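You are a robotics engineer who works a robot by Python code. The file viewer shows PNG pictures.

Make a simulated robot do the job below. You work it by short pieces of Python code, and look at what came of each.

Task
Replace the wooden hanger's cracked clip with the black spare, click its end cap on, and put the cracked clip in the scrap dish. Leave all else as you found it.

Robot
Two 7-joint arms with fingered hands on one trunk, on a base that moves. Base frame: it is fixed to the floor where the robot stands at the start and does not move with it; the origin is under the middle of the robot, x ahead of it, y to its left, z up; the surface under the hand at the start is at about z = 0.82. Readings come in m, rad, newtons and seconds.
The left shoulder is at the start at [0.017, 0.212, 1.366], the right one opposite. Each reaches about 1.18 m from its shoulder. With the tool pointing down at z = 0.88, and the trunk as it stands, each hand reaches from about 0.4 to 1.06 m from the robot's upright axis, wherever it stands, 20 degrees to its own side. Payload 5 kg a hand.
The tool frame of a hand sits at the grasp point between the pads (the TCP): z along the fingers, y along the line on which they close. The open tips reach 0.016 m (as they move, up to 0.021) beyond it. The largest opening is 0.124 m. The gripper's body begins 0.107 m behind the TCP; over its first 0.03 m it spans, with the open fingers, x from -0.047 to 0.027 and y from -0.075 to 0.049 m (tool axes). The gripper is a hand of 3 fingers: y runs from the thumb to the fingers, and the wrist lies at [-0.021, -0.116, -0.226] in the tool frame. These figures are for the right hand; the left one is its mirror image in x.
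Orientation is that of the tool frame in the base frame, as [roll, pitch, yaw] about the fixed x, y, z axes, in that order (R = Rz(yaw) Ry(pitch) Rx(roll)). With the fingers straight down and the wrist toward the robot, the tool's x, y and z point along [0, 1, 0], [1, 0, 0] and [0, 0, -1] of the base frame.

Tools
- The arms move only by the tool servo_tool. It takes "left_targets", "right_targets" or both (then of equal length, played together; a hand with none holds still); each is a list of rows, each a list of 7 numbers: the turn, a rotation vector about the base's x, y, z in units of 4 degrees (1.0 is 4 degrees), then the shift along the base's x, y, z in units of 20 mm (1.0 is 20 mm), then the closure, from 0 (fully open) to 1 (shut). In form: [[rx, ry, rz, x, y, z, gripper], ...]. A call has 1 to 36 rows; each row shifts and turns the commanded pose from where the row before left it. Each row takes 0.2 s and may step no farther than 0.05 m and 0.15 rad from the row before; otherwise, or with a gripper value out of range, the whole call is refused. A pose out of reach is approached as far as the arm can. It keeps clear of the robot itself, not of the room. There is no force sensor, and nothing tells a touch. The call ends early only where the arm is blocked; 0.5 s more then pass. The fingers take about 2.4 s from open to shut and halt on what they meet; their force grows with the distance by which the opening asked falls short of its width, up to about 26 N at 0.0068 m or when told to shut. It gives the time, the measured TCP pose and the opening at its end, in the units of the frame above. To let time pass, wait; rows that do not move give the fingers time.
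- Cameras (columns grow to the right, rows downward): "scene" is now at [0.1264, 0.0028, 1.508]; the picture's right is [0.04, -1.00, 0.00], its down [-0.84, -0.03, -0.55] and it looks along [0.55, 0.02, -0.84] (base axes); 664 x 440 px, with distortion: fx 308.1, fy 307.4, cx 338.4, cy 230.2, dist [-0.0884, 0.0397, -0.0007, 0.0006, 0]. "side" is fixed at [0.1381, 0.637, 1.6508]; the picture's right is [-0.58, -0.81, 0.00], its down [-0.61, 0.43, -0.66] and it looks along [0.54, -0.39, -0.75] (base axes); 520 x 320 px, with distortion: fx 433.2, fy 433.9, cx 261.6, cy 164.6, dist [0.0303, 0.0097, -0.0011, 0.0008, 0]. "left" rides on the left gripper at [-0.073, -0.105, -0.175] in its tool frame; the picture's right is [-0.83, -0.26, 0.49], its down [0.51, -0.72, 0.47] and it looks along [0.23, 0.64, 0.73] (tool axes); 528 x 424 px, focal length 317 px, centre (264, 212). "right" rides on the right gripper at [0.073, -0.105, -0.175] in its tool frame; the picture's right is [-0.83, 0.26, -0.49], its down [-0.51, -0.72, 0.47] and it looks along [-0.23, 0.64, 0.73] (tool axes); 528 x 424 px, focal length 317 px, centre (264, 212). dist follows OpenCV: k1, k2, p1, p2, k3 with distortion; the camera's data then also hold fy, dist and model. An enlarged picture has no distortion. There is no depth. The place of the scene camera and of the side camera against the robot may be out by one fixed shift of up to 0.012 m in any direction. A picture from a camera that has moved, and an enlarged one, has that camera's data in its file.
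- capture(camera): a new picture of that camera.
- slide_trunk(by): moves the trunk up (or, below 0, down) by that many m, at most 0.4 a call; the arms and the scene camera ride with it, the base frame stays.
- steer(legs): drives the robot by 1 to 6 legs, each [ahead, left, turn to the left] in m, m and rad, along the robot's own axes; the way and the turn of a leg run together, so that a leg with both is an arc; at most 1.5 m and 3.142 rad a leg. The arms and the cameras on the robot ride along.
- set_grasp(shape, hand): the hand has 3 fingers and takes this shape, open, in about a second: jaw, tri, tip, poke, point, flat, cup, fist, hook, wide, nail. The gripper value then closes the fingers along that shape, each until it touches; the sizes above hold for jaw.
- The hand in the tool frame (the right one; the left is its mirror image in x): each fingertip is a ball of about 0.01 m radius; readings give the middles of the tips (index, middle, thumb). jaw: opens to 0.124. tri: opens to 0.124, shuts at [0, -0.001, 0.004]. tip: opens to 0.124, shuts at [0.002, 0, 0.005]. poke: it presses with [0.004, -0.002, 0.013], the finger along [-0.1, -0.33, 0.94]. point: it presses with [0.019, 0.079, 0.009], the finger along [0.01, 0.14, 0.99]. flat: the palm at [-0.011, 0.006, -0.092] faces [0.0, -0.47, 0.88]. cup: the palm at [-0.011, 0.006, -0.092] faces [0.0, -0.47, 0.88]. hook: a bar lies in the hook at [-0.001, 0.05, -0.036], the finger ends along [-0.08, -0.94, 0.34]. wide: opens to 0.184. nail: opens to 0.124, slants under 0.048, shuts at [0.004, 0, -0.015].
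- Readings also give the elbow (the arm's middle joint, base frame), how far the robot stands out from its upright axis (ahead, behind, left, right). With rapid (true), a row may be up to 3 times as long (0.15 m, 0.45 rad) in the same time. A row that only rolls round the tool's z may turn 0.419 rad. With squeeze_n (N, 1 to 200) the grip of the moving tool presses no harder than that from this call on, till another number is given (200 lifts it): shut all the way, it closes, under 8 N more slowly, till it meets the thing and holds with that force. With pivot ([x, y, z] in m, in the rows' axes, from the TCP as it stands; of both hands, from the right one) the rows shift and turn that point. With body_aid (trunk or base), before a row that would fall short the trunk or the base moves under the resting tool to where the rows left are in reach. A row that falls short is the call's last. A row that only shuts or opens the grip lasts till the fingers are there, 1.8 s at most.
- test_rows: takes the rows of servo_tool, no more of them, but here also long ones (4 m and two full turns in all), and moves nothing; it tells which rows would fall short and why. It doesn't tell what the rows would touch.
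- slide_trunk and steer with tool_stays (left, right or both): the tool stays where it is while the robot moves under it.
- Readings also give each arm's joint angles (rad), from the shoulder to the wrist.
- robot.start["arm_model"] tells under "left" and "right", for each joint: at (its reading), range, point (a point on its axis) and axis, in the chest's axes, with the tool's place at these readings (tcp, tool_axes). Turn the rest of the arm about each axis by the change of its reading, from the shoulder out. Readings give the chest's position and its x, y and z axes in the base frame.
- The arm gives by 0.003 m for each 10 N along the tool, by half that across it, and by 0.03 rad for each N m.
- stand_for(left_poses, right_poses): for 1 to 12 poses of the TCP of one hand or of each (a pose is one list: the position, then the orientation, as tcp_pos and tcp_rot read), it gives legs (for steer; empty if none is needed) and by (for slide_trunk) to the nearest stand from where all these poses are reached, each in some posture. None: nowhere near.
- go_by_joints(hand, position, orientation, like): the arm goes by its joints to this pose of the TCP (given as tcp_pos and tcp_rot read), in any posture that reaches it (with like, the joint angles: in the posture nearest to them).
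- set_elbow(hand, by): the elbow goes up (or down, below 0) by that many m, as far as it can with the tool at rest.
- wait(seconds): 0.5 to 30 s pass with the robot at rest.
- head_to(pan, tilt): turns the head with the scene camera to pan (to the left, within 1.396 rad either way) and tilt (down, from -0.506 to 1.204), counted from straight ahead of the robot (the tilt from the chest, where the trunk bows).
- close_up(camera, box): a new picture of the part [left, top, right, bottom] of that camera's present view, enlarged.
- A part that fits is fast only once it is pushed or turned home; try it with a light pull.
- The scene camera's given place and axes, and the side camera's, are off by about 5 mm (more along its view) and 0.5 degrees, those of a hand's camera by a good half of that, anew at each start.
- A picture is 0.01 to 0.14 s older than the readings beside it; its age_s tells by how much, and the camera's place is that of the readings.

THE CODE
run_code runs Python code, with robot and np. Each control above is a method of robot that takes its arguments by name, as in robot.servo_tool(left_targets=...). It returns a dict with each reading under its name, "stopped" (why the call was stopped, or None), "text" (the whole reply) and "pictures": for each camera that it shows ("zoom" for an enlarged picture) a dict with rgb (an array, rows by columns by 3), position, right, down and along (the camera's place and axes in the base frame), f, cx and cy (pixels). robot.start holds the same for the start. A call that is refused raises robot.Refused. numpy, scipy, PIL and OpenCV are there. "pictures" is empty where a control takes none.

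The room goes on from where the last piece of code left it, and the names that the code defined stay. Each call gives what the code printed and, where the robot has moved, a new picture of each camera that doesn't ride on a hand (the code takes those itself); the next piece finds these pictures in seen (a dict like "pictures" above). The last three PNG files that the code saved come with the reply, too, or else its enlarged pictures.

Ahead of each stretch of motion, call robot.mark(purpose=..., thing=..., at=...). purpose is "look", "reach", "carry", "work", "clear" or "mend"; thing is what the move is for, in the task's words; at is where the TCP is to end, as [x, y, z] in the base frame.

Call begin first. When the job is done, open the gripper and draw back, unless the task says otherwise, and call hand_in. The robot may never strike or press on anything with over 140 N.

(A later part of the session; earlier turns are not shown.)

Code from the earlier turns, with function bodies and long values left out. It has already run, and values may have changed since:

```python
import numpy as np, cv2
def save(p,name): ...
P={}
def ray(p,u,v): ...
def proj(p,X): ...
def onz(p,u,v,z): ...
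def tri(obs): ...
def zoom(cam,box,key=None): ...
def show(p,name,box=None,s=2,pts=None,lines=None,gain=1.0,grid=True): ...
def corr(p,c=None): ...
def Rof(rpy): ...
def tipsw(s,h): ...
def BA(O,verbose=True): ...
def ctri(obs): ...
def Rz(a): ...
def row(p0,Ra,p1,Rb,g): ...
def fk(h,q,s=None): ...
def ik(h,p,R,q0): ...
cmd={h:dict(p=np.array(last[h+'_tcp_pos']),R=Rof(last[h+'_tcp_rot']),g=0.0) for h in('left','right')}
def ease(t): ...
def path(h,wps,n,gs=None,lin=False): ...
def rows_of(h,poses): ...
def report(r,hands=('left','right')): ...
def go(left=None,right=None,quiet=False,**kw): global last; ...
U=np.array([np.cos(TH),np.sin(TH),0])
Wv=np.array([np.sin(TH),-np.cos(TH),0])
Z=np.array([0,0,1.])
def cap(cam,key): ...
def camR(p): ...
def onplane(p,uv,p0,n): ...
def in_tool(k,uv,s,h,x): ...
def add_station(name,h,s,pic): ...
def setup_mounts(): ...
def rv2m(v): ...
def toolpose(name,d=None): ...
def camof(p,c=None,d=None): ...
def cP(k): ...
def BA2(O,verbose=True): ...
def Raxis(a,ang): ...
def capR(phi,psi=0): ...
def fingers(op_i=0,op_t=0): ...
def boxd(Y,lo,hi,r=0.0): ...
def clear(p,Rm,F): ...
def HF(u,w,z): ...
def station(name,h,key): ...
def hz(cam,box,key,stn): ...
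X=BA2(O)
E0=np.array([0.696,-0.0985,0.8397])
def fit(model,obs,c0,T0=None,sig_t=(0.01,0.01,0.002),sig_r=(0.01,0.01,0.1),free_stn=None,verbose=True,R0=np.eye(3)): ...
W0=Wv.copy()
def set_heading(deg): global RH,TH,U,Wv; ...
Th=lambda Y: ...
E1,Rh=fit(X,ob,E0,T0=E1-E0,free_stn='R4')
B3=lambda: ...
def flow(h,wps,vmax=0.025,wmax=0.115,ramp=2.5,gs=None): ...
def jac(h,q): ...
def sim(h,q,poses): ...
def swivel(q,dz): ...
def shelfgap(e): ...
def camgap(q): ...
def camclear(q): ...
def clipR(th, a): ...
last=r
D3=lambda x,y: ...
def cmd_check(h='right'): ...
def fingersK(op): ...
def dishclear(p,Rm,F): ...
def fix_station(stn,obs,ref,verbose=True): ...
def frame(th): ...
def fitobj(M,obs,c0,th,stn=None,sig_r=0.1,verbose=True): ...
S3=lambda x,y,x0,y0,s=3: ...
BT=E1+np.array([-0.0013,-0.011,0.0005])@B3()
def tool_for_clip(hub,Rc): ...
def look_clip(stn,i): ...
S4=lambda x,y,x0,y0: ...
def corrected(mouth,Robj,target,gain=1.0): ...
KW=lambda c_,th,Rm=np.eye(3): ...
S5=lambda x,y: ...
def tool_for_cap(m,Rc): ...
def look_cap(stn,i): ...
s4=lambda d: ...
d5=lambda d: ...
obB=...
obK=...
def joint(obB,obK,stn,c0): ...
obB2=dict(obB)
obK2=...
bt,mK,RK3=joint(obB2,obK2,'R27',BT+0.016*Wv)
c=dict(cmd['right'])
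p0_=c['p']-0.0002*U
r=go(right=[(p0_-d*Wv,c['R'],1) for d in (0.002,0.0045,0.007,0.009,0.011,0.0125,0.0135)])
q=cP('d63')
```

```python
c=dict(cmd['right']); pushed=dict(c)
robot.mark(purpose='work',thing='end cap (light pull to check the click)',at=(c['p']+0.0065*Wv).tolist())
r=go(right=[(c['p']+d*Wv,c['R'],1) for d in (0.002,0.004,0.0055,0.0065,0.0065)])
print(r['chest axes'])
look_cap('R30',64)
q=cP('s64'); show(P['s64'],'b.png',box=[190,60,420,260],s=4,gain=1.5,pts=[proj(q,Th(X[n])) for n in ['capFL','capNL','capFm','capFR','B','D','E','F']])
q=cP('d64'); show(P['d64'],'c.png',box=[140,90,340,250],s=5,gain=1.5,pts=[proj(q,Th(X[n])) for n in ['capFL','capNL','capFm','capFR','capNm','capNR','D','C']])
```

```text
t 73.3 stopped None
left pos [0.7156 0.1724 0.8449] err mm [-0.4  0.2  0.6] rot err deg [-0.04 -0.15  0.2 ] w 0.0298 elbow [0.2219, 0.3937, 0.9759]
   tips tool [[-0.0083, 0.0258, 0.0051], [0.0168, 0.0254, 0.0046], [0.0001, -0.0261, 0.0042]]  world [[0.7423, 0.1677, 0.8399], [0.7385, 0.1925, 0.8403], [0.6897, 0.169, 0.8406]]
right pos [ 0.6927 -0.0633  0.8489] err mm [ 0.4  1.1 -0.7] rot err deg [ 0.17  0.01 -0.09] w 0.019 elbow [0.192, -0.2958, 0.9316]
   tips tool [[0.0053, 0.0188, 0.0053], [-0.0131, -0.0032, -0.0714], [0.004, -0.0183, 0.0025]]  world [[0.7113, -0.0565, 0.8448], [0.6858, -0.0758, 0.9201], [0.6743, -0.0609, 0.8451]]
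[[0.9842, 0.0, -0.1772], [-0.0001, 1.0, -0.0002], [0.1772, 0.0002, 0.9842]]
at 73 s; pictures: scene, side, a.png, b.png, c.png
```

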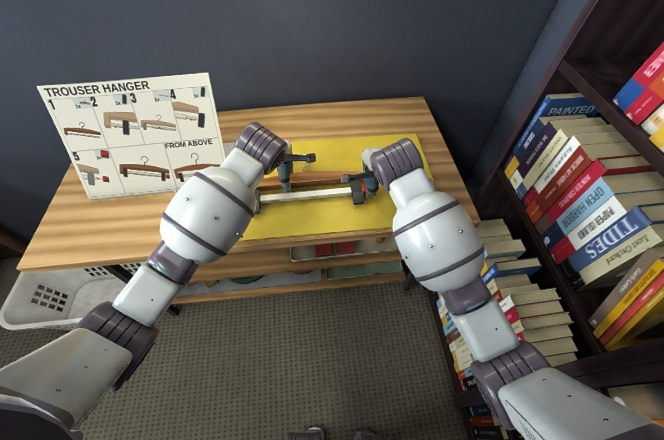

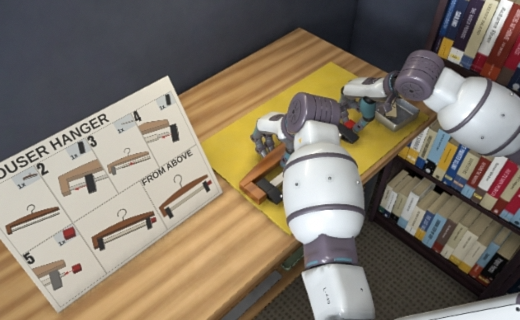

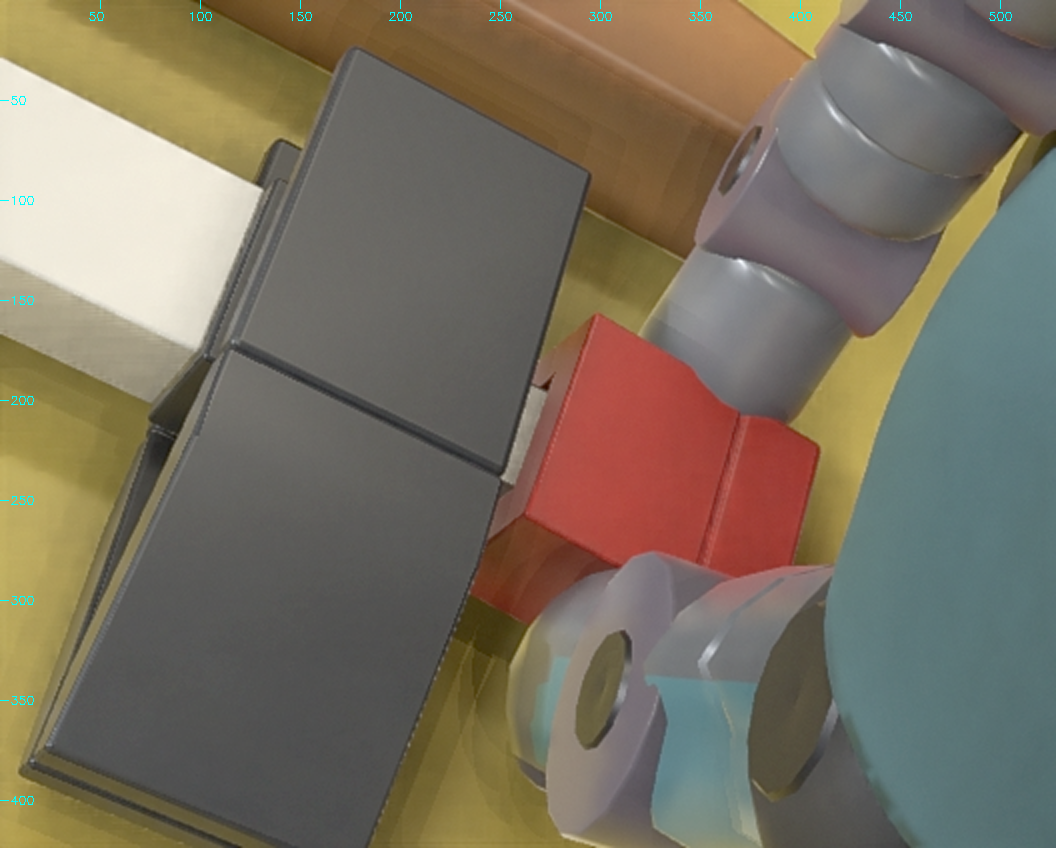

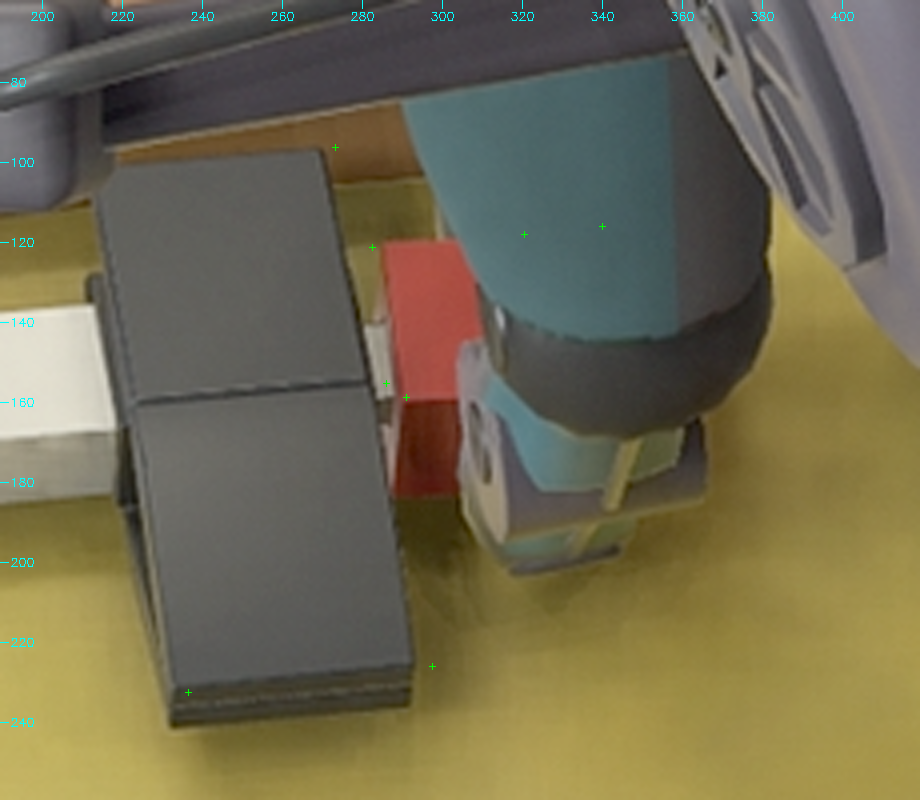

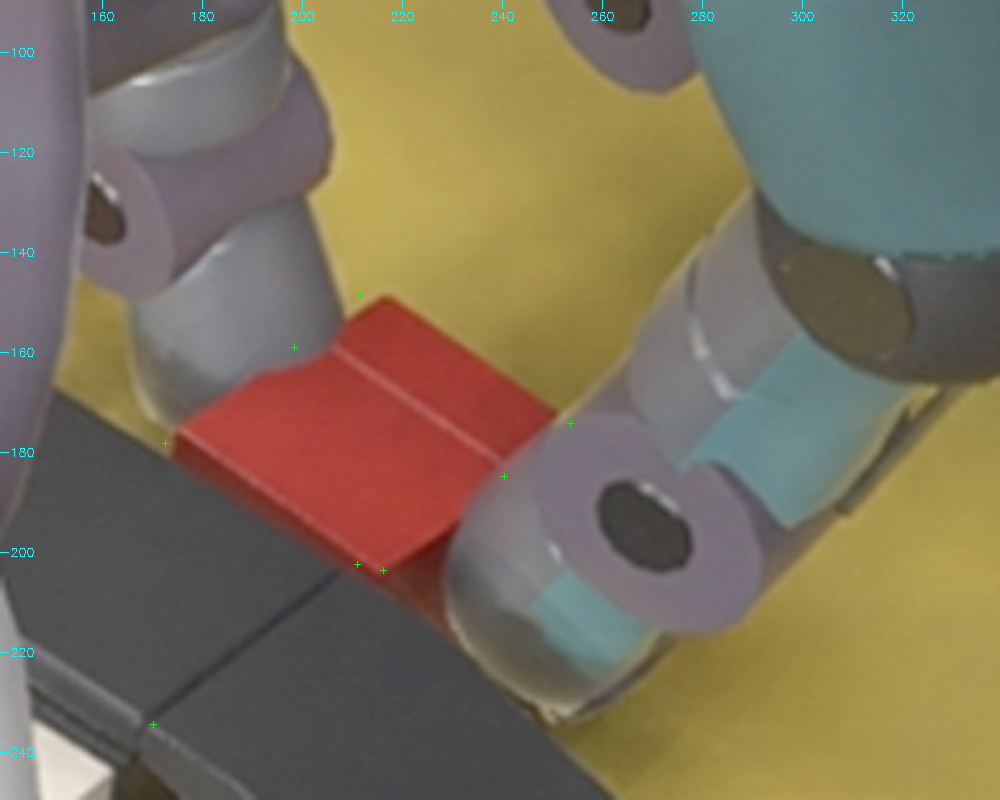

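```python
def rel(k,sl,cp):
    q=cP(k)
    a=np.mean([onz(q,*uv,0.8451) for uv in sl],0)
    FL,NL,FR=[onz(q,*uv,0.8478) for uv in cp]
    m=(FL+NL)/2; d=FR-FL
    print(k,'sleeve end',np.round(1000*B3()@(a-E1),1),'mouth',np.round(1000*B3()@(m-E1),1),'gap',round(1000*(m-a)@Wv,1),'yaw',round(np.degrees(np.arctan2(d@U,d@Wv)),1))
rel('r61',[(50,55),(13,135)],[(298,160),(269,264),(412,220)])
rel('r62',[(95,81),(61,161)],[(295,158),(260,259),(410,222)])
rel('r63',[(145,106),(115,188)],[(299,163),(271,267),(415,221)])
rel('r64',[(130,94),(100,174)],[(298,157),(262,257),(410,224)])
print('orig mouth',1000*B3()@(Th((X['capFL']+X['capNL'])/2)-E1))
show(P['r5'],'a.png',box=[100,20,420,340],s=3)
show(P['r20'],'b.png',box=[50,80,370,340],s=3)
```

```text
r61 sleeve end [ -0.7 -59.7   5.8] mouth [-1.5 -9.1  8.5] gap 50.6 yaw -1.4
r62 sleeve end [ -1.1 -59.4   5.8] mouth [ -1.  -19.1   8.5] gap 40.4 yaw -2.9
r63 sleeve end [ -1.9 -60.8   5.8] mouth [ -2.1 -29.3   8.5] gap 31.5 yaw 0.1
r64 sleeve end [  0.4 -59.7   5.8] mouth [  0.1 -26.    8.5] gap 33.7 yaw -4.9
orig mouth [ -0.2007 -27.2659   8.9246]
at 73 s; pictures: a.png, b.png
```

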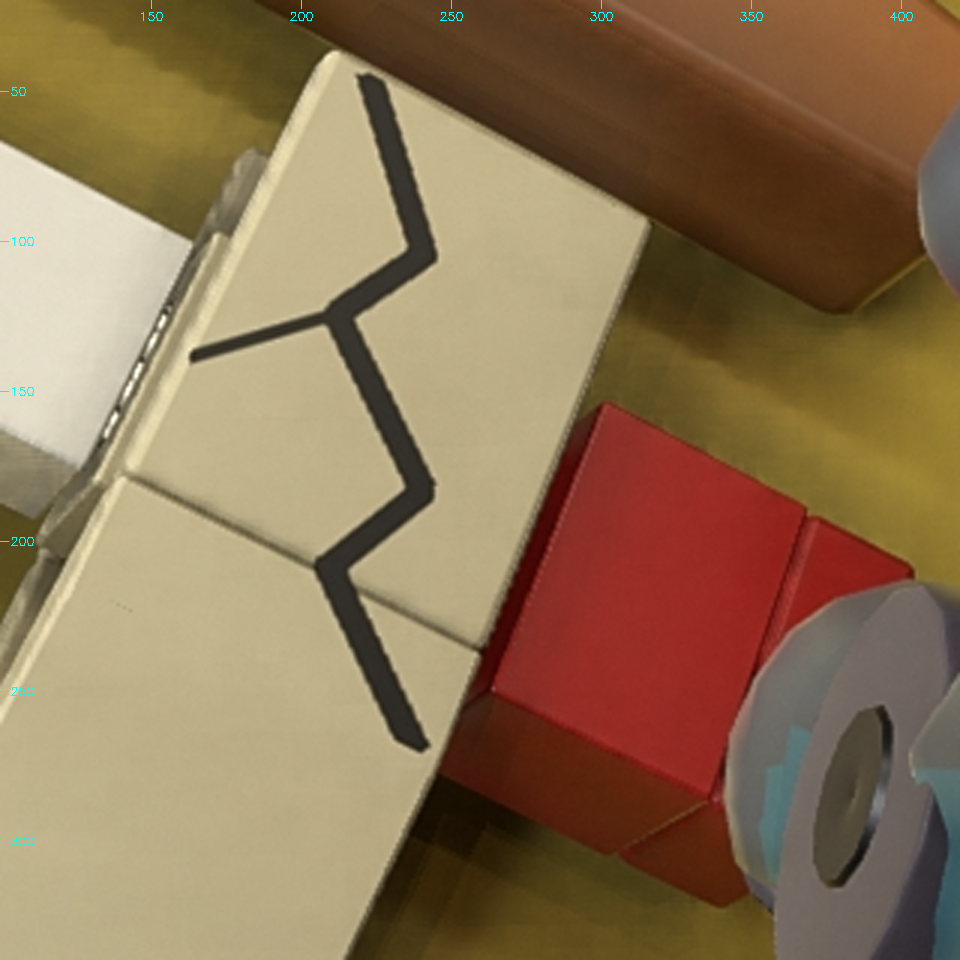

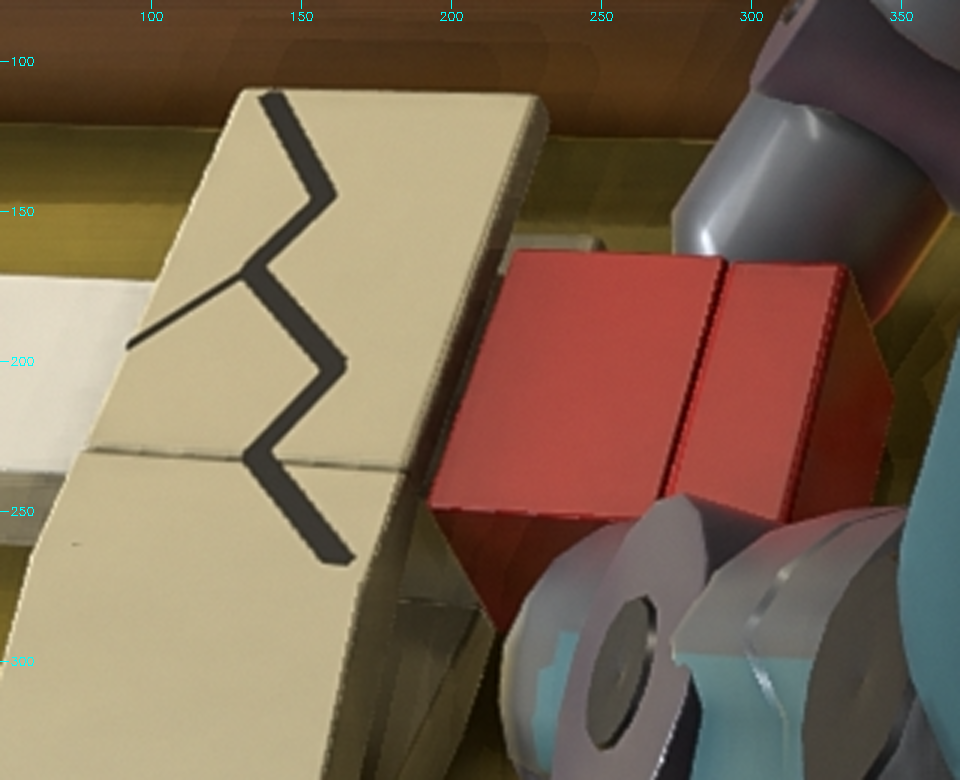

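```python
c=dict(cmd['right'])
r=go(right=[(c['p']+d*Wv,c['R'],1) for d in (0.0008,0.0016,0.0016)])
print(r['chest axes'])
look_cap('R31',65)
q=cP('s65'); show(P['s65'],'b.png',box=[190,60,420,260],s=4,gain=1.5,pts=[proj(q,Th(X[n])) for n in ['capFL','capNL','capFm','capFR','B','D','E','F']])
```

```text
t 74.0 stopped None
left pos [0.716  0.1718 0.8446] err mm [ 0.  -0.4  0.3] rot err deg [-0.04 -0.15  0.15] w 0.0298 elbow [0.2219, 0.3919, 0.9732]
   tips tool [[-0.0083, 0.0258, 0.0051], [0.0168, 0.0254, 0.0046], [0.0001, -0.0261, 0.0042]]  world [[0.7427, 0.1671, 0.8396], [0.7389, 0.1919, 0.84], [0.6901, 0.1684, 0.8403]]
right pos [ 0.6929 -0.0665  0.8491] err mm [ 0.4 -0.5 -0.5] rot err deg [ 0.17  0.07 -0.09] w 0.019 elbow [0.1937, -0.296, 0.9292]
   tips tool [[0.0053, 0.0188, 0.0053], [-0.0131, -0.0032, -0.0714], [0.004, -0.0183, 0.0025]]  world [[0.7115, -0.0597, 0.845], [0.6861, -0.079, 0.9203], [0.6745, -0.0641, 0.8453]]
[[0.9842, -0.0001, -0.1773], [0.0001, 1.0, -0.0002], [0.1773, 0.0002, 0.9842]]
at 74 s; pictures: scene, side, a.png, c.png, b.png
```

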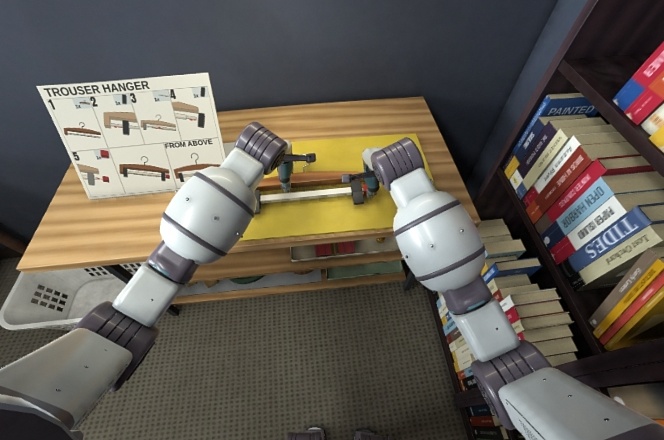

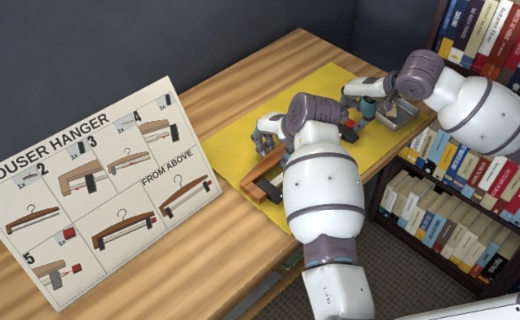

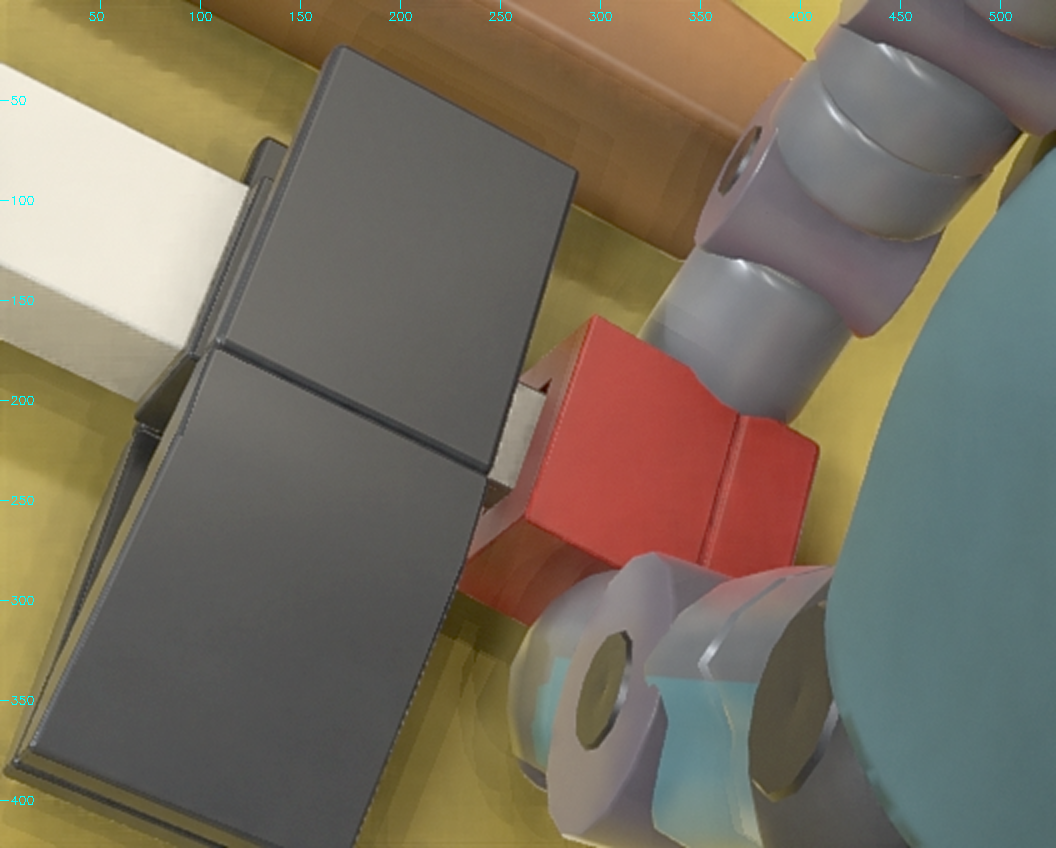

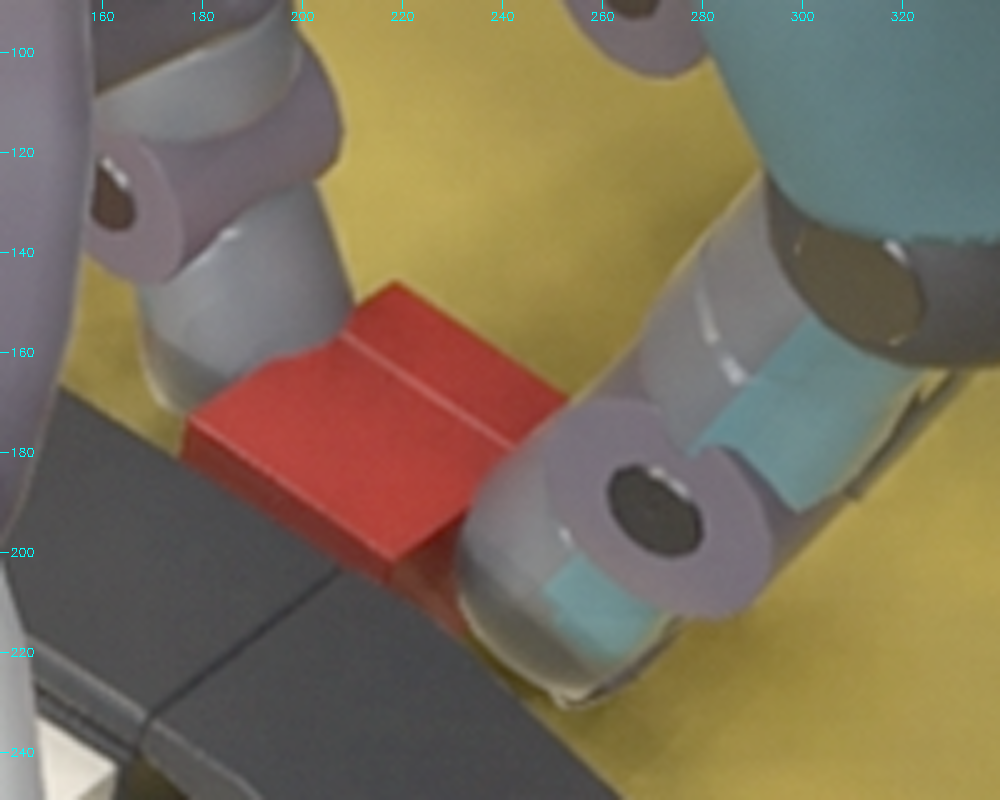

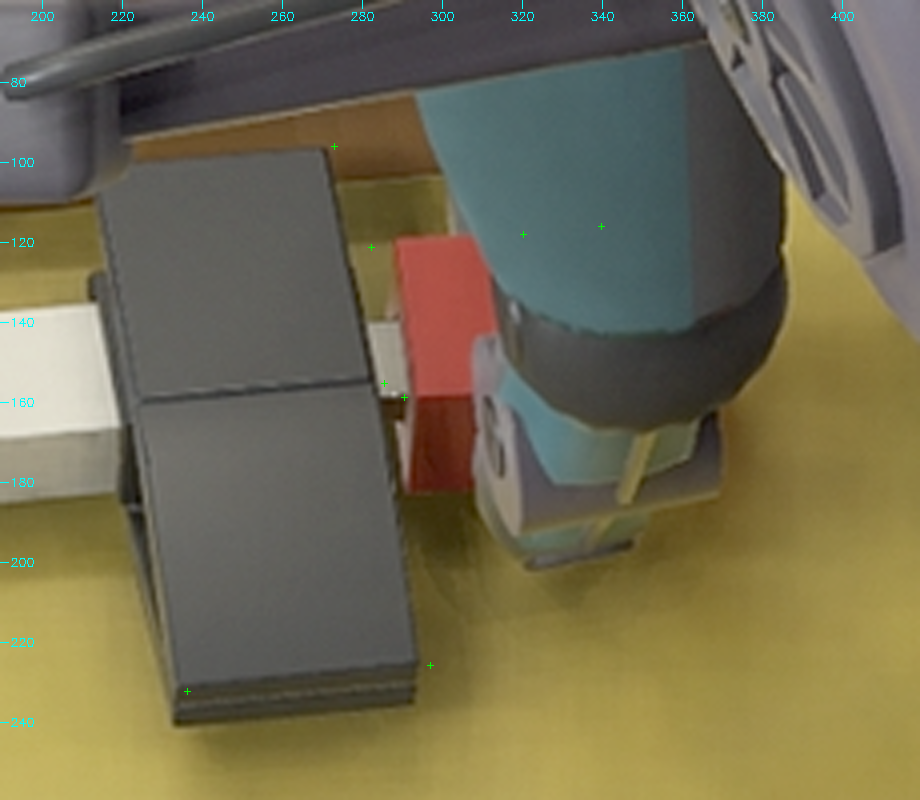

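```python
rel('r65',[(124,92),(93,174)],[(297,158),(262,258),(409.5,224)])
q=cP('r5')
a=np.mean([onz(q,*uv,0.8455) for uv in [(163.5,100),(127,175)]],0); FL,NL=[onz(q,*uv,0.8481) for uv in [(301,154),(264,250)]]
print('orig gap r5',1000*((FL+NL)/2-a)@W0, 'sleeve rel E0',1000*(a-E0)@W0)
q=cP('s1'); a=np.mean([onz(q,*uv,0.8455) for uv in [(171,262),(177,289)]],0); print('s1 sleeve rel E0',1000*(a-E0)@W0, 1000*(onz(q,231,249,0.8481)-a)@W0)
# spare's hub width from r63/r64: inner hub top edge vs plate edge
for k,uvs in [('r63',[(153,104),(123,192)]),('r64',[(137,90),(104,178)])]:
    print(k,[np.round(1000*B3()@(onz(cP(k),*uv,0.8468)-E1),1) for uv in uvs])
for k,uvs in [('r63',[(192,37),(310,101),(134,186),(268,251)])]:
    print(k,[np.round(1000*B3()@(onz(cP(k),*uv,0.8503)-E1),1) for uv in uvs])
show(P['r24'],'a.png',box=[90,120,300,300],s=5,gain=1.5)
show(P['r1'],'b.png',box=[150,130,420,370],s=4,gain=1.5)
```

```text
r65 sleeve end [ -0.5 -58.9   5.8] mouth [ -0.6 -24.1   8.5] gap 34.8 yaw -4.4
orig gap r5 31.99623396842921 sleeve rel E0 -58.987163876981604
s1 sleeve rel E0 -59.47003620980609 31.121627885966802
r63 [array([  7.4, -60. ,   7.5]), array([-12.2, -59.4,   7.5])]
r64 [array([  9.8, -59.3,   7.5]), array([-10.2, -58.9,   7.5])]
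r63 [array([ 23.1, -58.2,  11. ]), array([ 22.6, -31.1,  11. ]), array([-12.3, -58.7,  11. ]), array([-12.6, -31.7,  11. ])]
at 74 s; pictures: a.png, b.png
```

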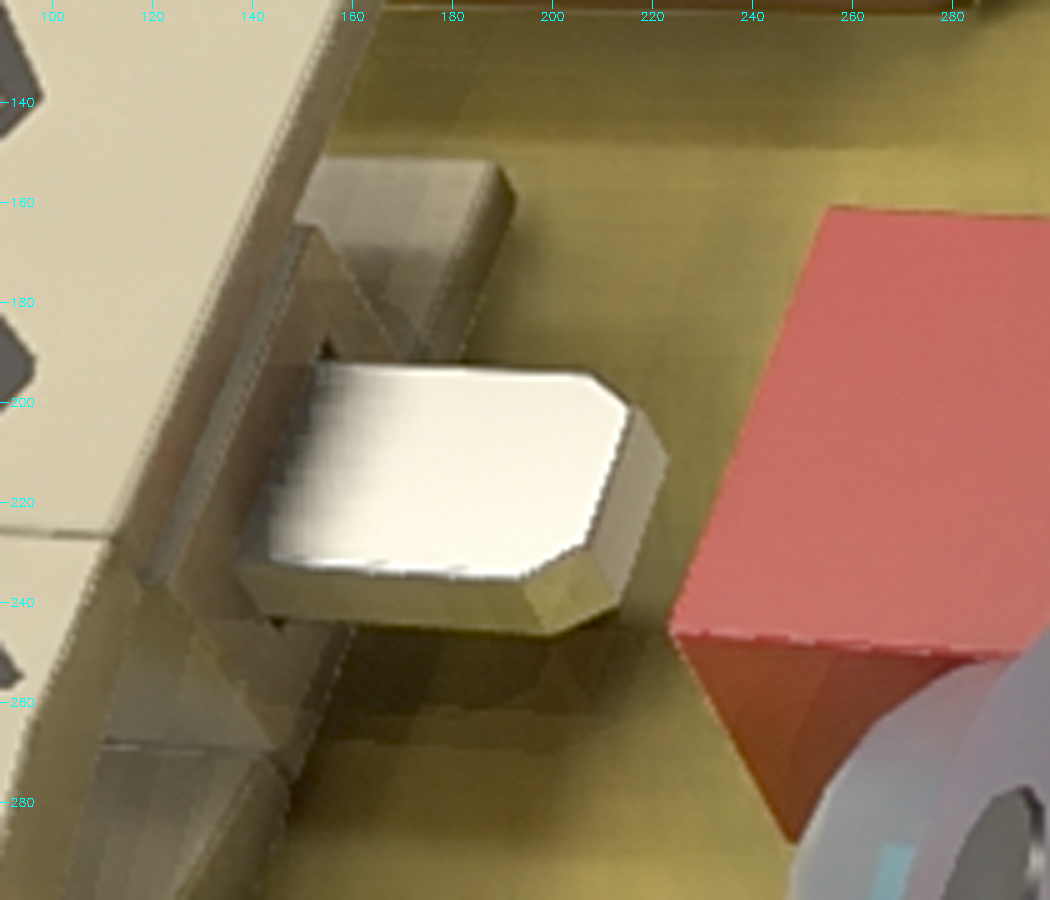

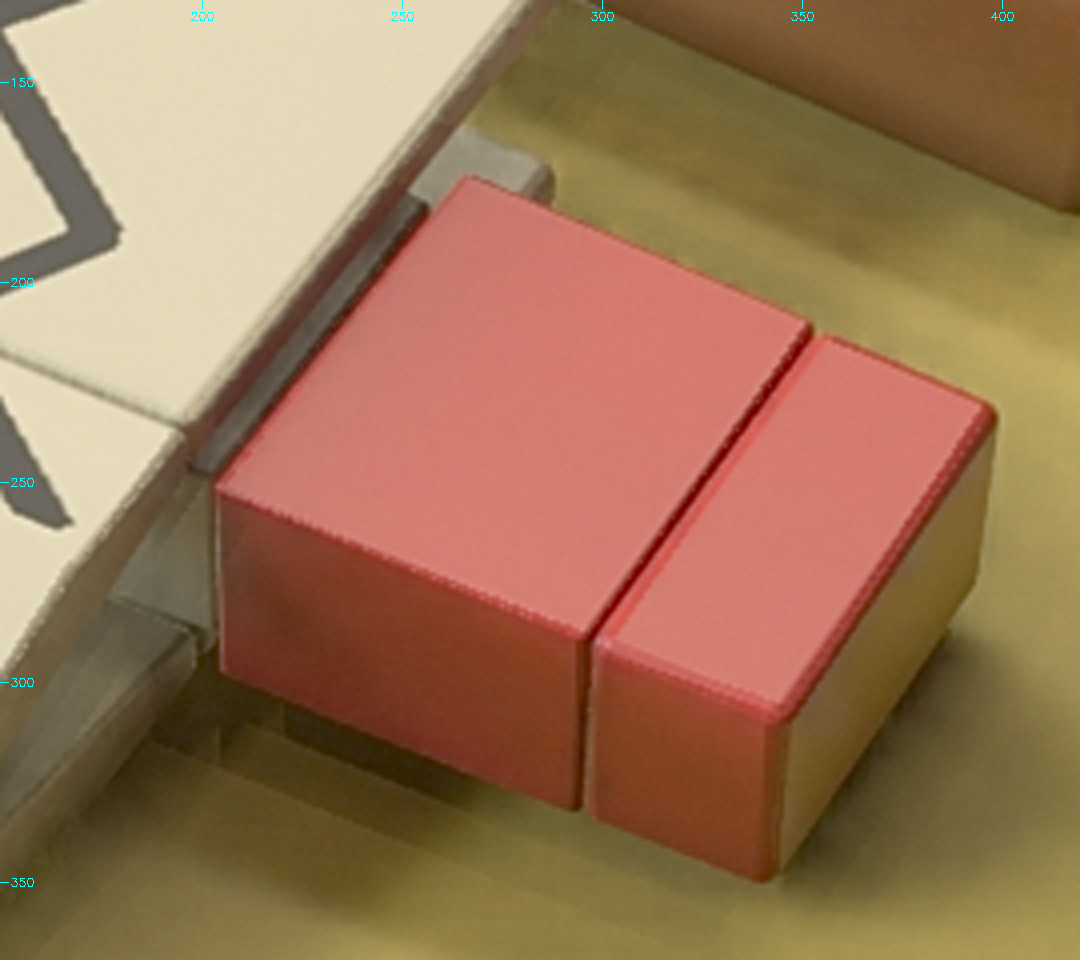

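```python
c=dict(cmd['right']); pt=toolpose('R31')[0]; m=E1+np.array([-0.0006,-0.0241,0])@B3()
dR=Rz(np.radians(3.0)); pn=c['p']+(m+dR@(pt-m)-pt)+0.0150*Wv-0.0005*U-0.0002*Z
robot.mark(purpose='mend',thing='end cap',at=pn.tolist())
pp=path('right',[(pn,dR@c['R'],1)],5)
r=go(right=pp+[pp[-1]])
look_cap('R32',66)
```

```text
t 75.4 stopped None
left pos [0.716  0.1718 0.8446] err mm [ 0.  -0.4  0.3] rot err deg [-0.04 -0.15  0.2 ] w 0.0298 elbow [0.2219, 0.3919, 0.9732]
   tips tool [[-0.0083, 0.0258, 0.0051], [0.0159, 0.0235, 0.0049], [0.0001, -0.0261, 0.0042]]  world [[0.7427, 0.1671, 0.8396], [0.7371, 0.1907, 0.8397], [0.6901, 0.1684, 0.8403]]
right pos [ 0.6963 -0.0802  0.8505] err mm [0.8 0.6 1.1] rot err deg [-0.07  0.04 -0.34] w 0.019 elbow [0.1944, -0.3122, 0.9343]
   tips tool [[0.005, 0.0196, 0.0062], [-0.0131, -0.0032, -0.0714], [0.003, -0.0193, 0.0034]]  world [[0.7154, -0.0727, 0.8455], [0.69, -0.0927, 0.9218], [0.677, -0.0798, 0.8458]]
at 75 s; pictures: scene, side, a.png, b.png, c.png
```

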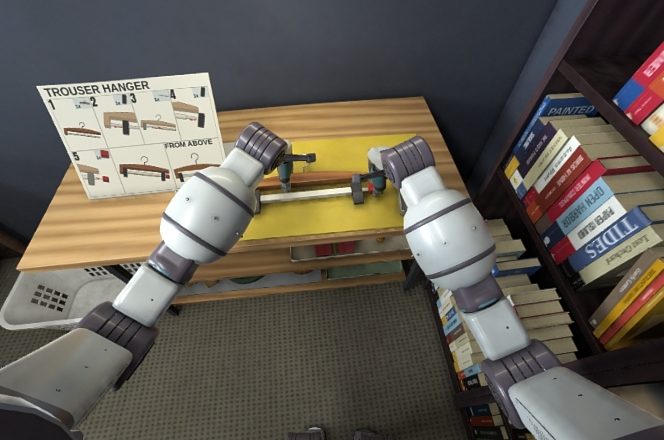

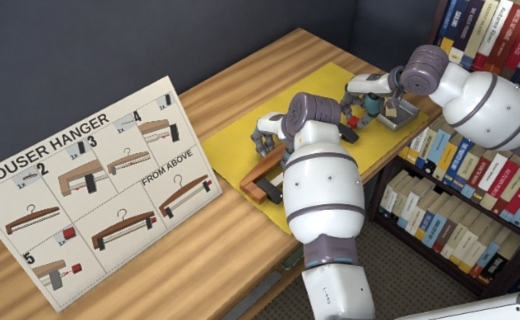

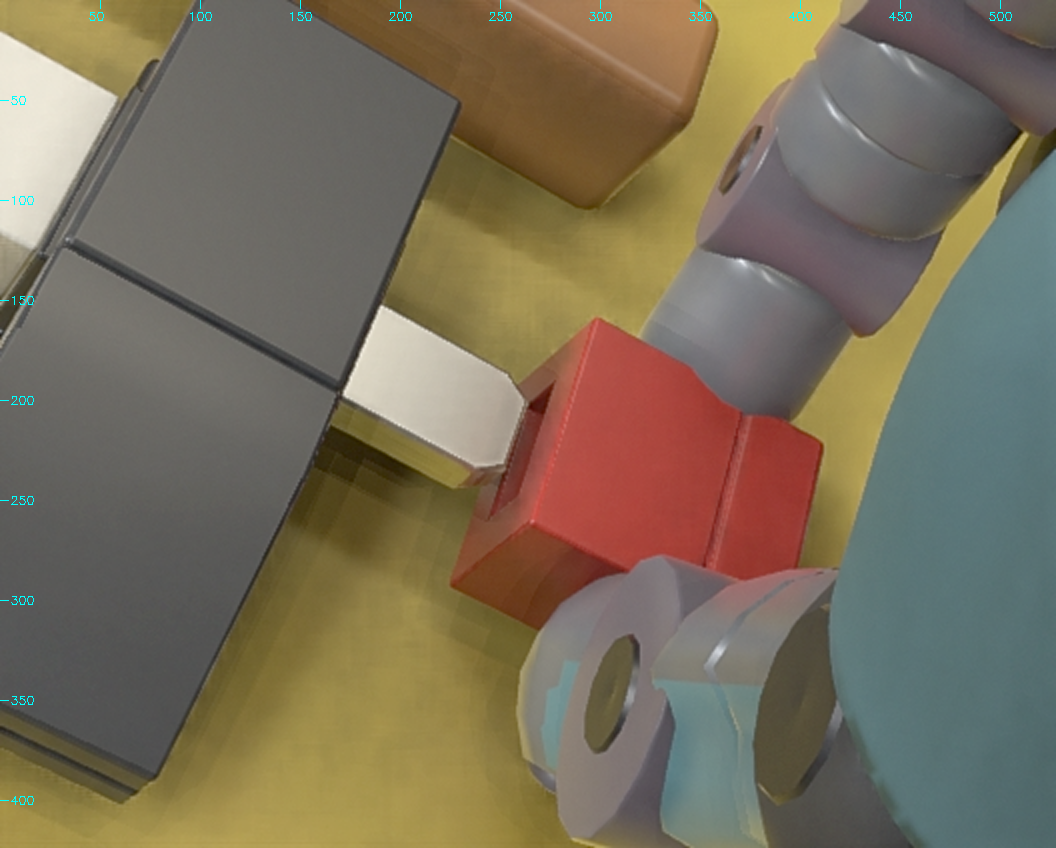

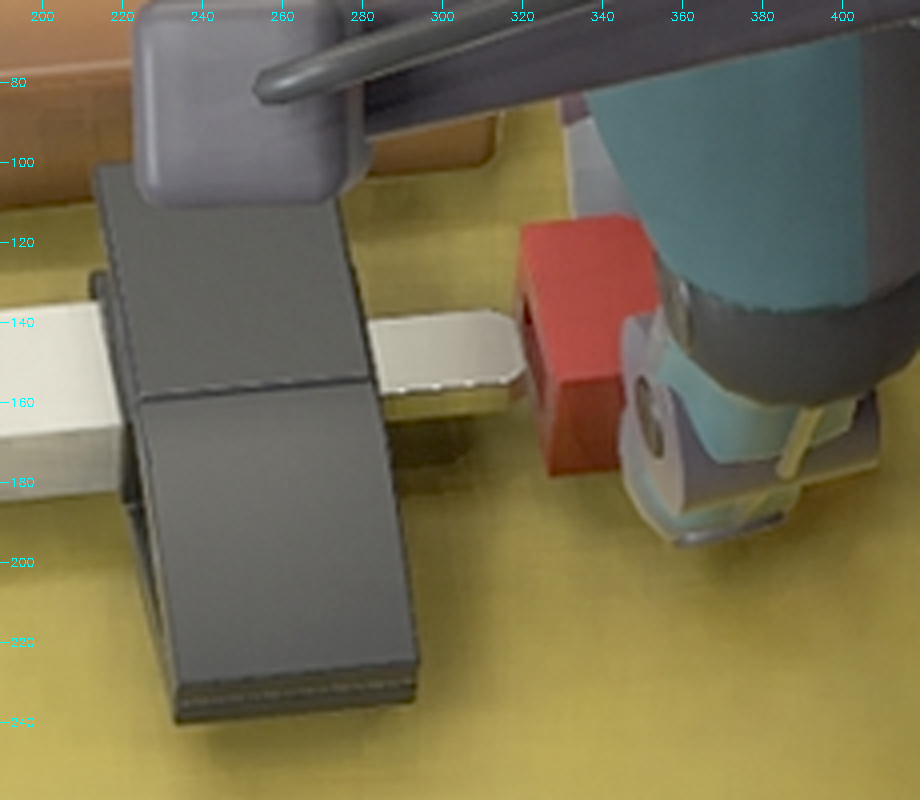

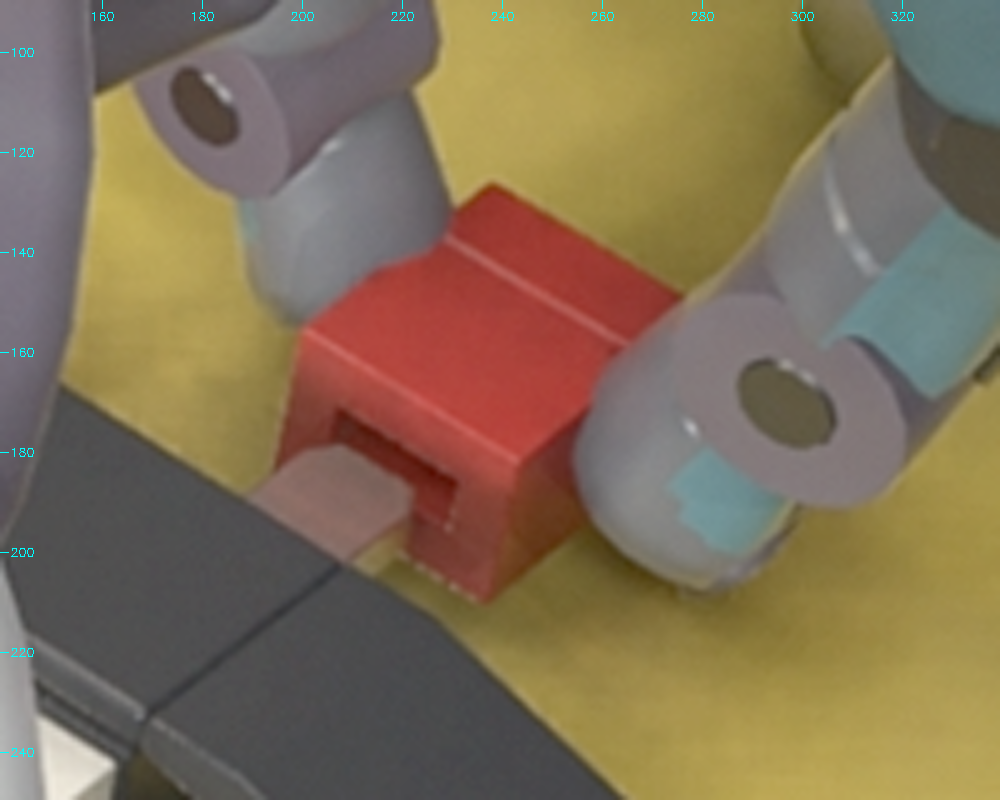

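```python
BT=bt+0.0012*U
obB3={'r66':dict(bTF=(254,186),bTF2=(263,201),bTN2=(251.5,232),bTN=(236,234.5)),'s66':s4(dict(bTF=(497,310),bTF2=(517,320),bTN2=(527,366),bTN=(508,382))),'d66':d5(dict(bTF=(308,449),bTF2=(347,445),bTN2=(412,485),bTN=(411,518)))}
obK3={'r66':dict(FL=(298.5,159),FR=(412,221),NL=(266,261),NLb=(225,292)),'s66':s4(dict(FL=(521,226),NL=(557,379),NLb=(549,476))),'d66':d5(dict(FL=(302,331),FR=(493,181),NL=(517,465),NLb=(485,604)))}
bt,mK,RK3=joint(obB3,obK3,'R32',BT+0.016*Wv); print(bt)
```

```text
bar shift [0.2 0.1 0.4] mouth-tip [-0.7  1.7  1.8] rot u,w,z [-0.3  0.8  0.7] stn [ 0.0006  0.0007 -0.0001]
{('r66', 'bTF'): [0.5, -0.1], ('r66', 'bTF2'): [-0.8, -0.2], ('r66', 'bTN2'): [0.1, 0.2], ('r66', 'bTN'): [1.1, 1.3], ('s66', 'bTF'): [-1.5, -0.8], ('s66', 'bTF2'): [-0.3, -0.2], ('s66', 'bTN2'): [-0.1, 0.4], ('s66', 'bTN'): [0.2, 0.5], ('d66', 'bTF'): [-0.3, -0.1], ('d66', 'bTF2'): [-0.6, 0.4], ('d66', 'bTN2'): [-0.1, 0.7], ('d66', 'bTN'): [0.6, -0.7], ('r66', 'FL'): [-1.2, -0.1], ('r66', 'FR'): [0.0, 0.1], ('r66', 'NL'): [-0.6, -0.4], ('r66', 'NLb'): [0.6, -0.8], ('s66', 'FL'): [0.5, 0.2], ('s66', 'NL'): [0.9, 0.4], ('s66', 'NLb'): [-0.1, -0.7], ('d66', 'FL'): [0.4, 0.4], ('d66', 'FR'): [0.1, 0.3], ('d66', 'NL'): [0.1, -0.2], ('d66', 'NLb'): [0.1, -0.4]}
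[ 0.6938 -0.0586  0.8396]
at 75 s; pictures: none, as the robot has not moved
```

```python
c=dict(cmd['right']); pn=c['p']-0.0010*Wv-0.0008*Z+0.0005*U
robot.mark(purpose='work',thing='end cap',at=(pn-0.018*Wv).tolist())
r=go(right=[(pn,c['R'],1),(pn,c['R'],1)])
look_cap('R33',67)
```

```text
t 76.0 stopped None
left pos [0.716  0.1718 0.8445] err mm [ 0.  -0.4  0.2] rot err deg [-0.04 -0.15  0.15] w 0.0298 elbow [0.2219, 0.3919, 0.9732]
   tips tool [[-0.0083, 0.0258, 0.0051], [0.0159, 0.0235, 0.0049], [0.0001, -0.0261, 0.0042]]  world [[0.7427, 0.1671, 0.8395], [0.7372, 0.1907, 0.8396], [0.6901, 0.1684, 0.8402]]
right pos [ 0.6959 -0.0799  0.8498] err mm [ 0.1 -0.2  1.2] rot err deg [-0.17 -0.03 -0.45] w 0.019 elbow [0.1971, -0.3103, 0.9349]
   tips tool [[0.005, 0.0196, 0.0062], [-0.0131, -0.0032, -0.0714], [0.003, -0.0193, 0.0034]]  world [[0.7151, -0.0725, 0.8448], [0.6895, -0.0923, 0.9211], [0.6767, -0.0795, 0.8451]]
at 76 s; pictures: scene, side, a.png, b.png, c.png
```

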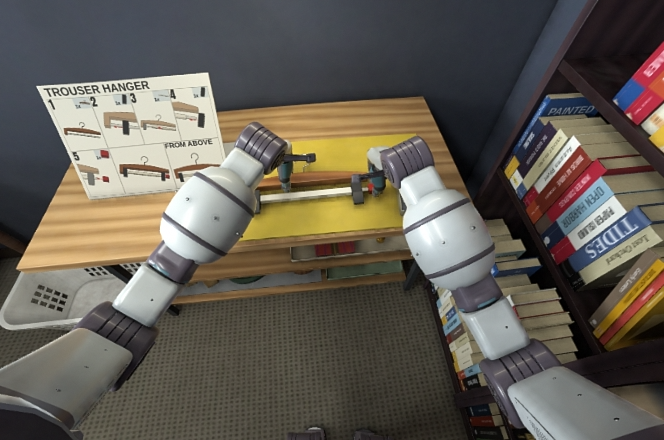

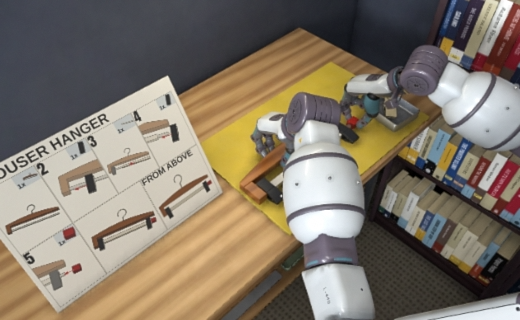

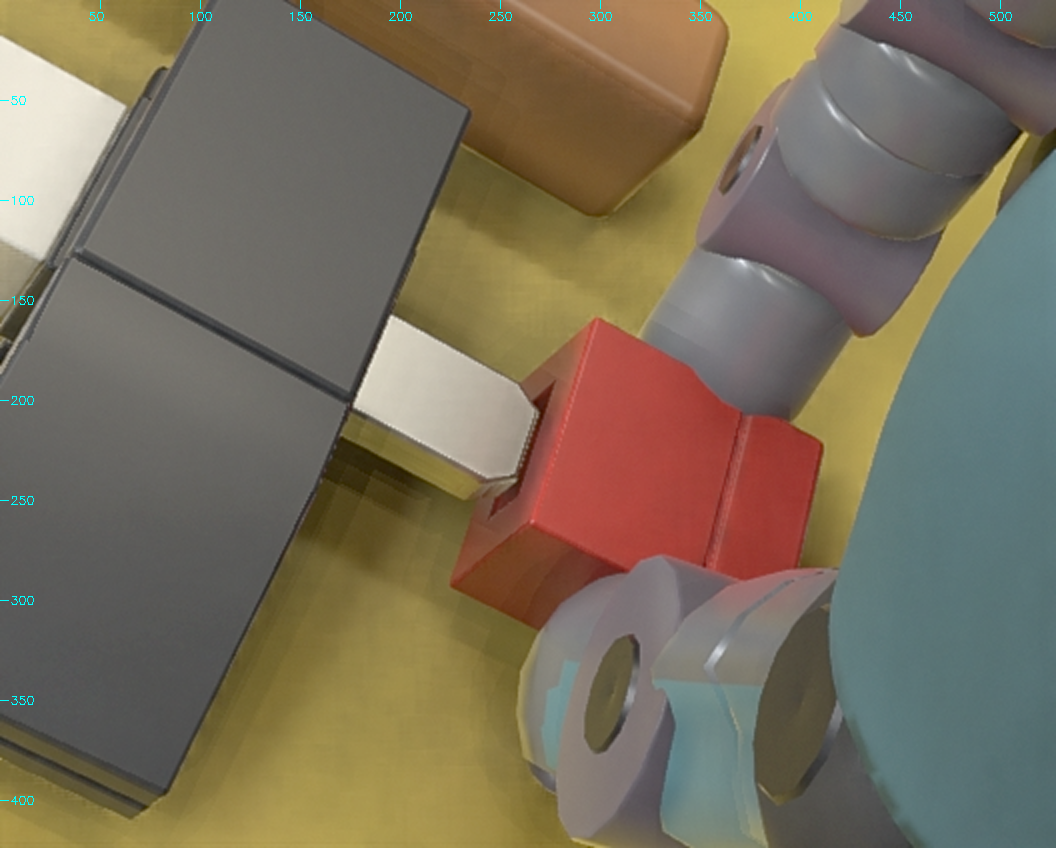

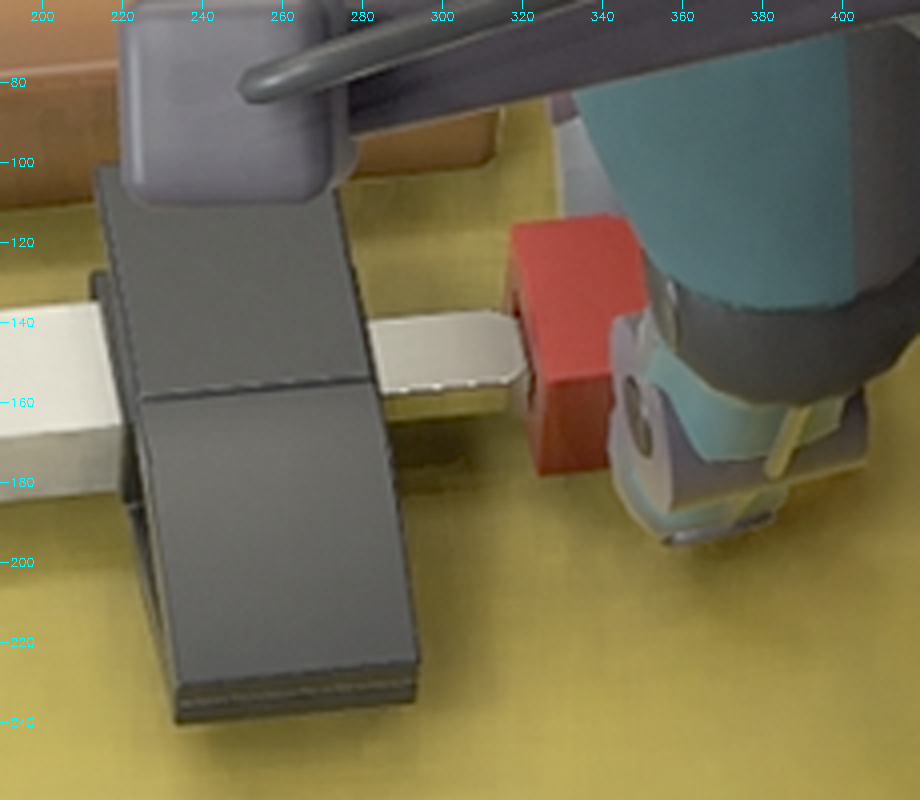

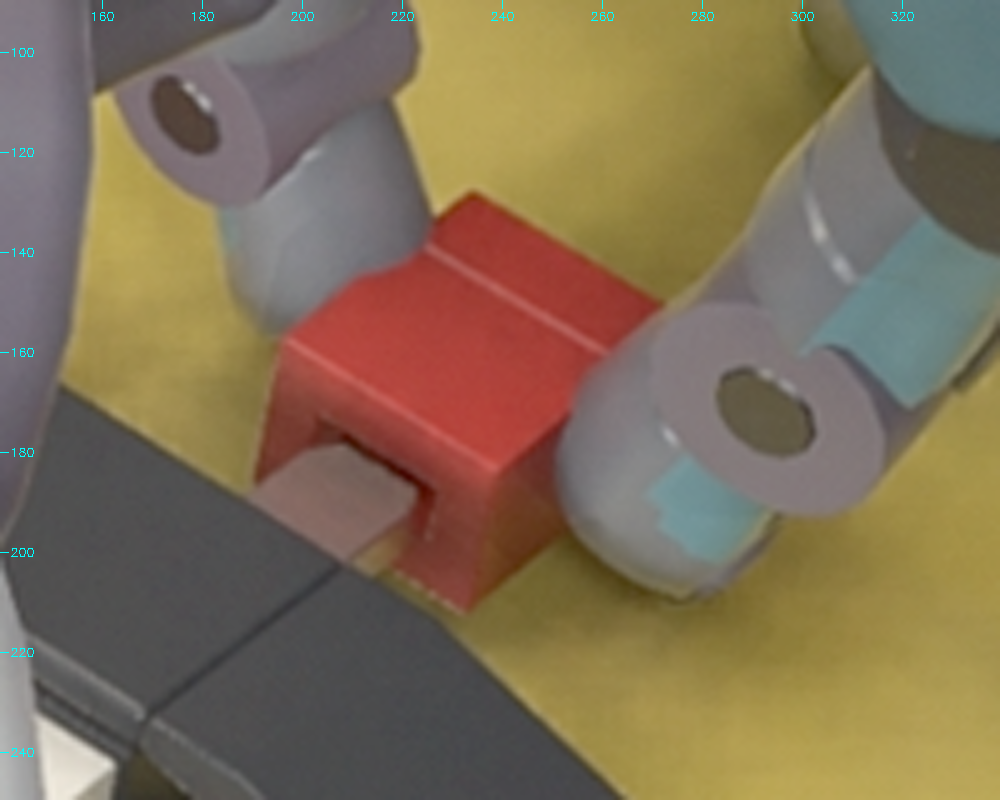

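```python
print(cmd)
print({k:last[k] for k in last if k not in ('pictures','text')})
look_cap('R34',68)
```

```text
{'left': {'p': array([0.716 , 0.1722, 0.8443]), 'R': array([[-0.1323,  0.9912,  0.    ],
       [ 0.9912,  0.1323,  0.    ],
       [ 0.    ,  0.    , -1.    ]]), 'g': 1.0}, 'right': {'p': array([ 0.6958, -0.0797,  0.8486]), 'R': array([[-0.1376,  0.9881,  0.0685],
       [ 0.9903,  0.1387, -0.0106],
       [-0.02  ,  0.0664, -0.9976]]), 'g': 1}}
{'stopped': None, 'time_s': 76.0, 'left_tcp_pos': [0.716, 0.1718, 0.8445], 'left_tcp_rot': [3.139, 0.001, 1.706], 'left_grip_width': 0.0298, 'left_shape': 'jaw', 'left_fingertips': [[-0.0083, 0.0258, 0.0051], [0.0159, 0.0235, 0.0049], [0.0001, -0.0261, 0.0042]], 'left_joint angles': [0.592, 0.428, -0.527, 1.726, 0.176, -1.354, 0.689], 'left_elbow': [0.2219, 0.3919, 0.9732], 'right_tcp_pos': [0.6959, -0.0799, 0.8498], 'right_tcp_rot': [3.075, 0.023, 1.701], 'right_grip_width': 0.019, 'right_shape': 'tip', 'right_fingertips': [[0.005, 0.0196, 0.0062], [-0.0131, -0.0032, -0.0714], [0.003, -0.0193, 0.0034]], 'right_joint angles': [0.503, 0.241, -0.447, 1.777, 0.103, -1.295, 0.363], 'right_elbow': [0.1971, -0.3103, 0.9349], "right joints allow a turn about the tool's z of": [1.571, -3.665], 'trunk travel left (down, up)': [-0.549, 0.014], 'robot x, y, heading': [0.0011, -0.0019, -0.004], 'stands out': [0.787, 0.26, 0.485, 0.393], 'chest position': [-0.0039, -0.0003, 1.3703], 'chest axes': [[0.9842, 0.0, -0.1773], [0.0, 1.0, -0.0001], [0.1773, 0.0001, 0.9842]], 'head pan, tilt': [0.035, 0.991]}
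at 76 s; pictures: a.png, b.png, c.png
```

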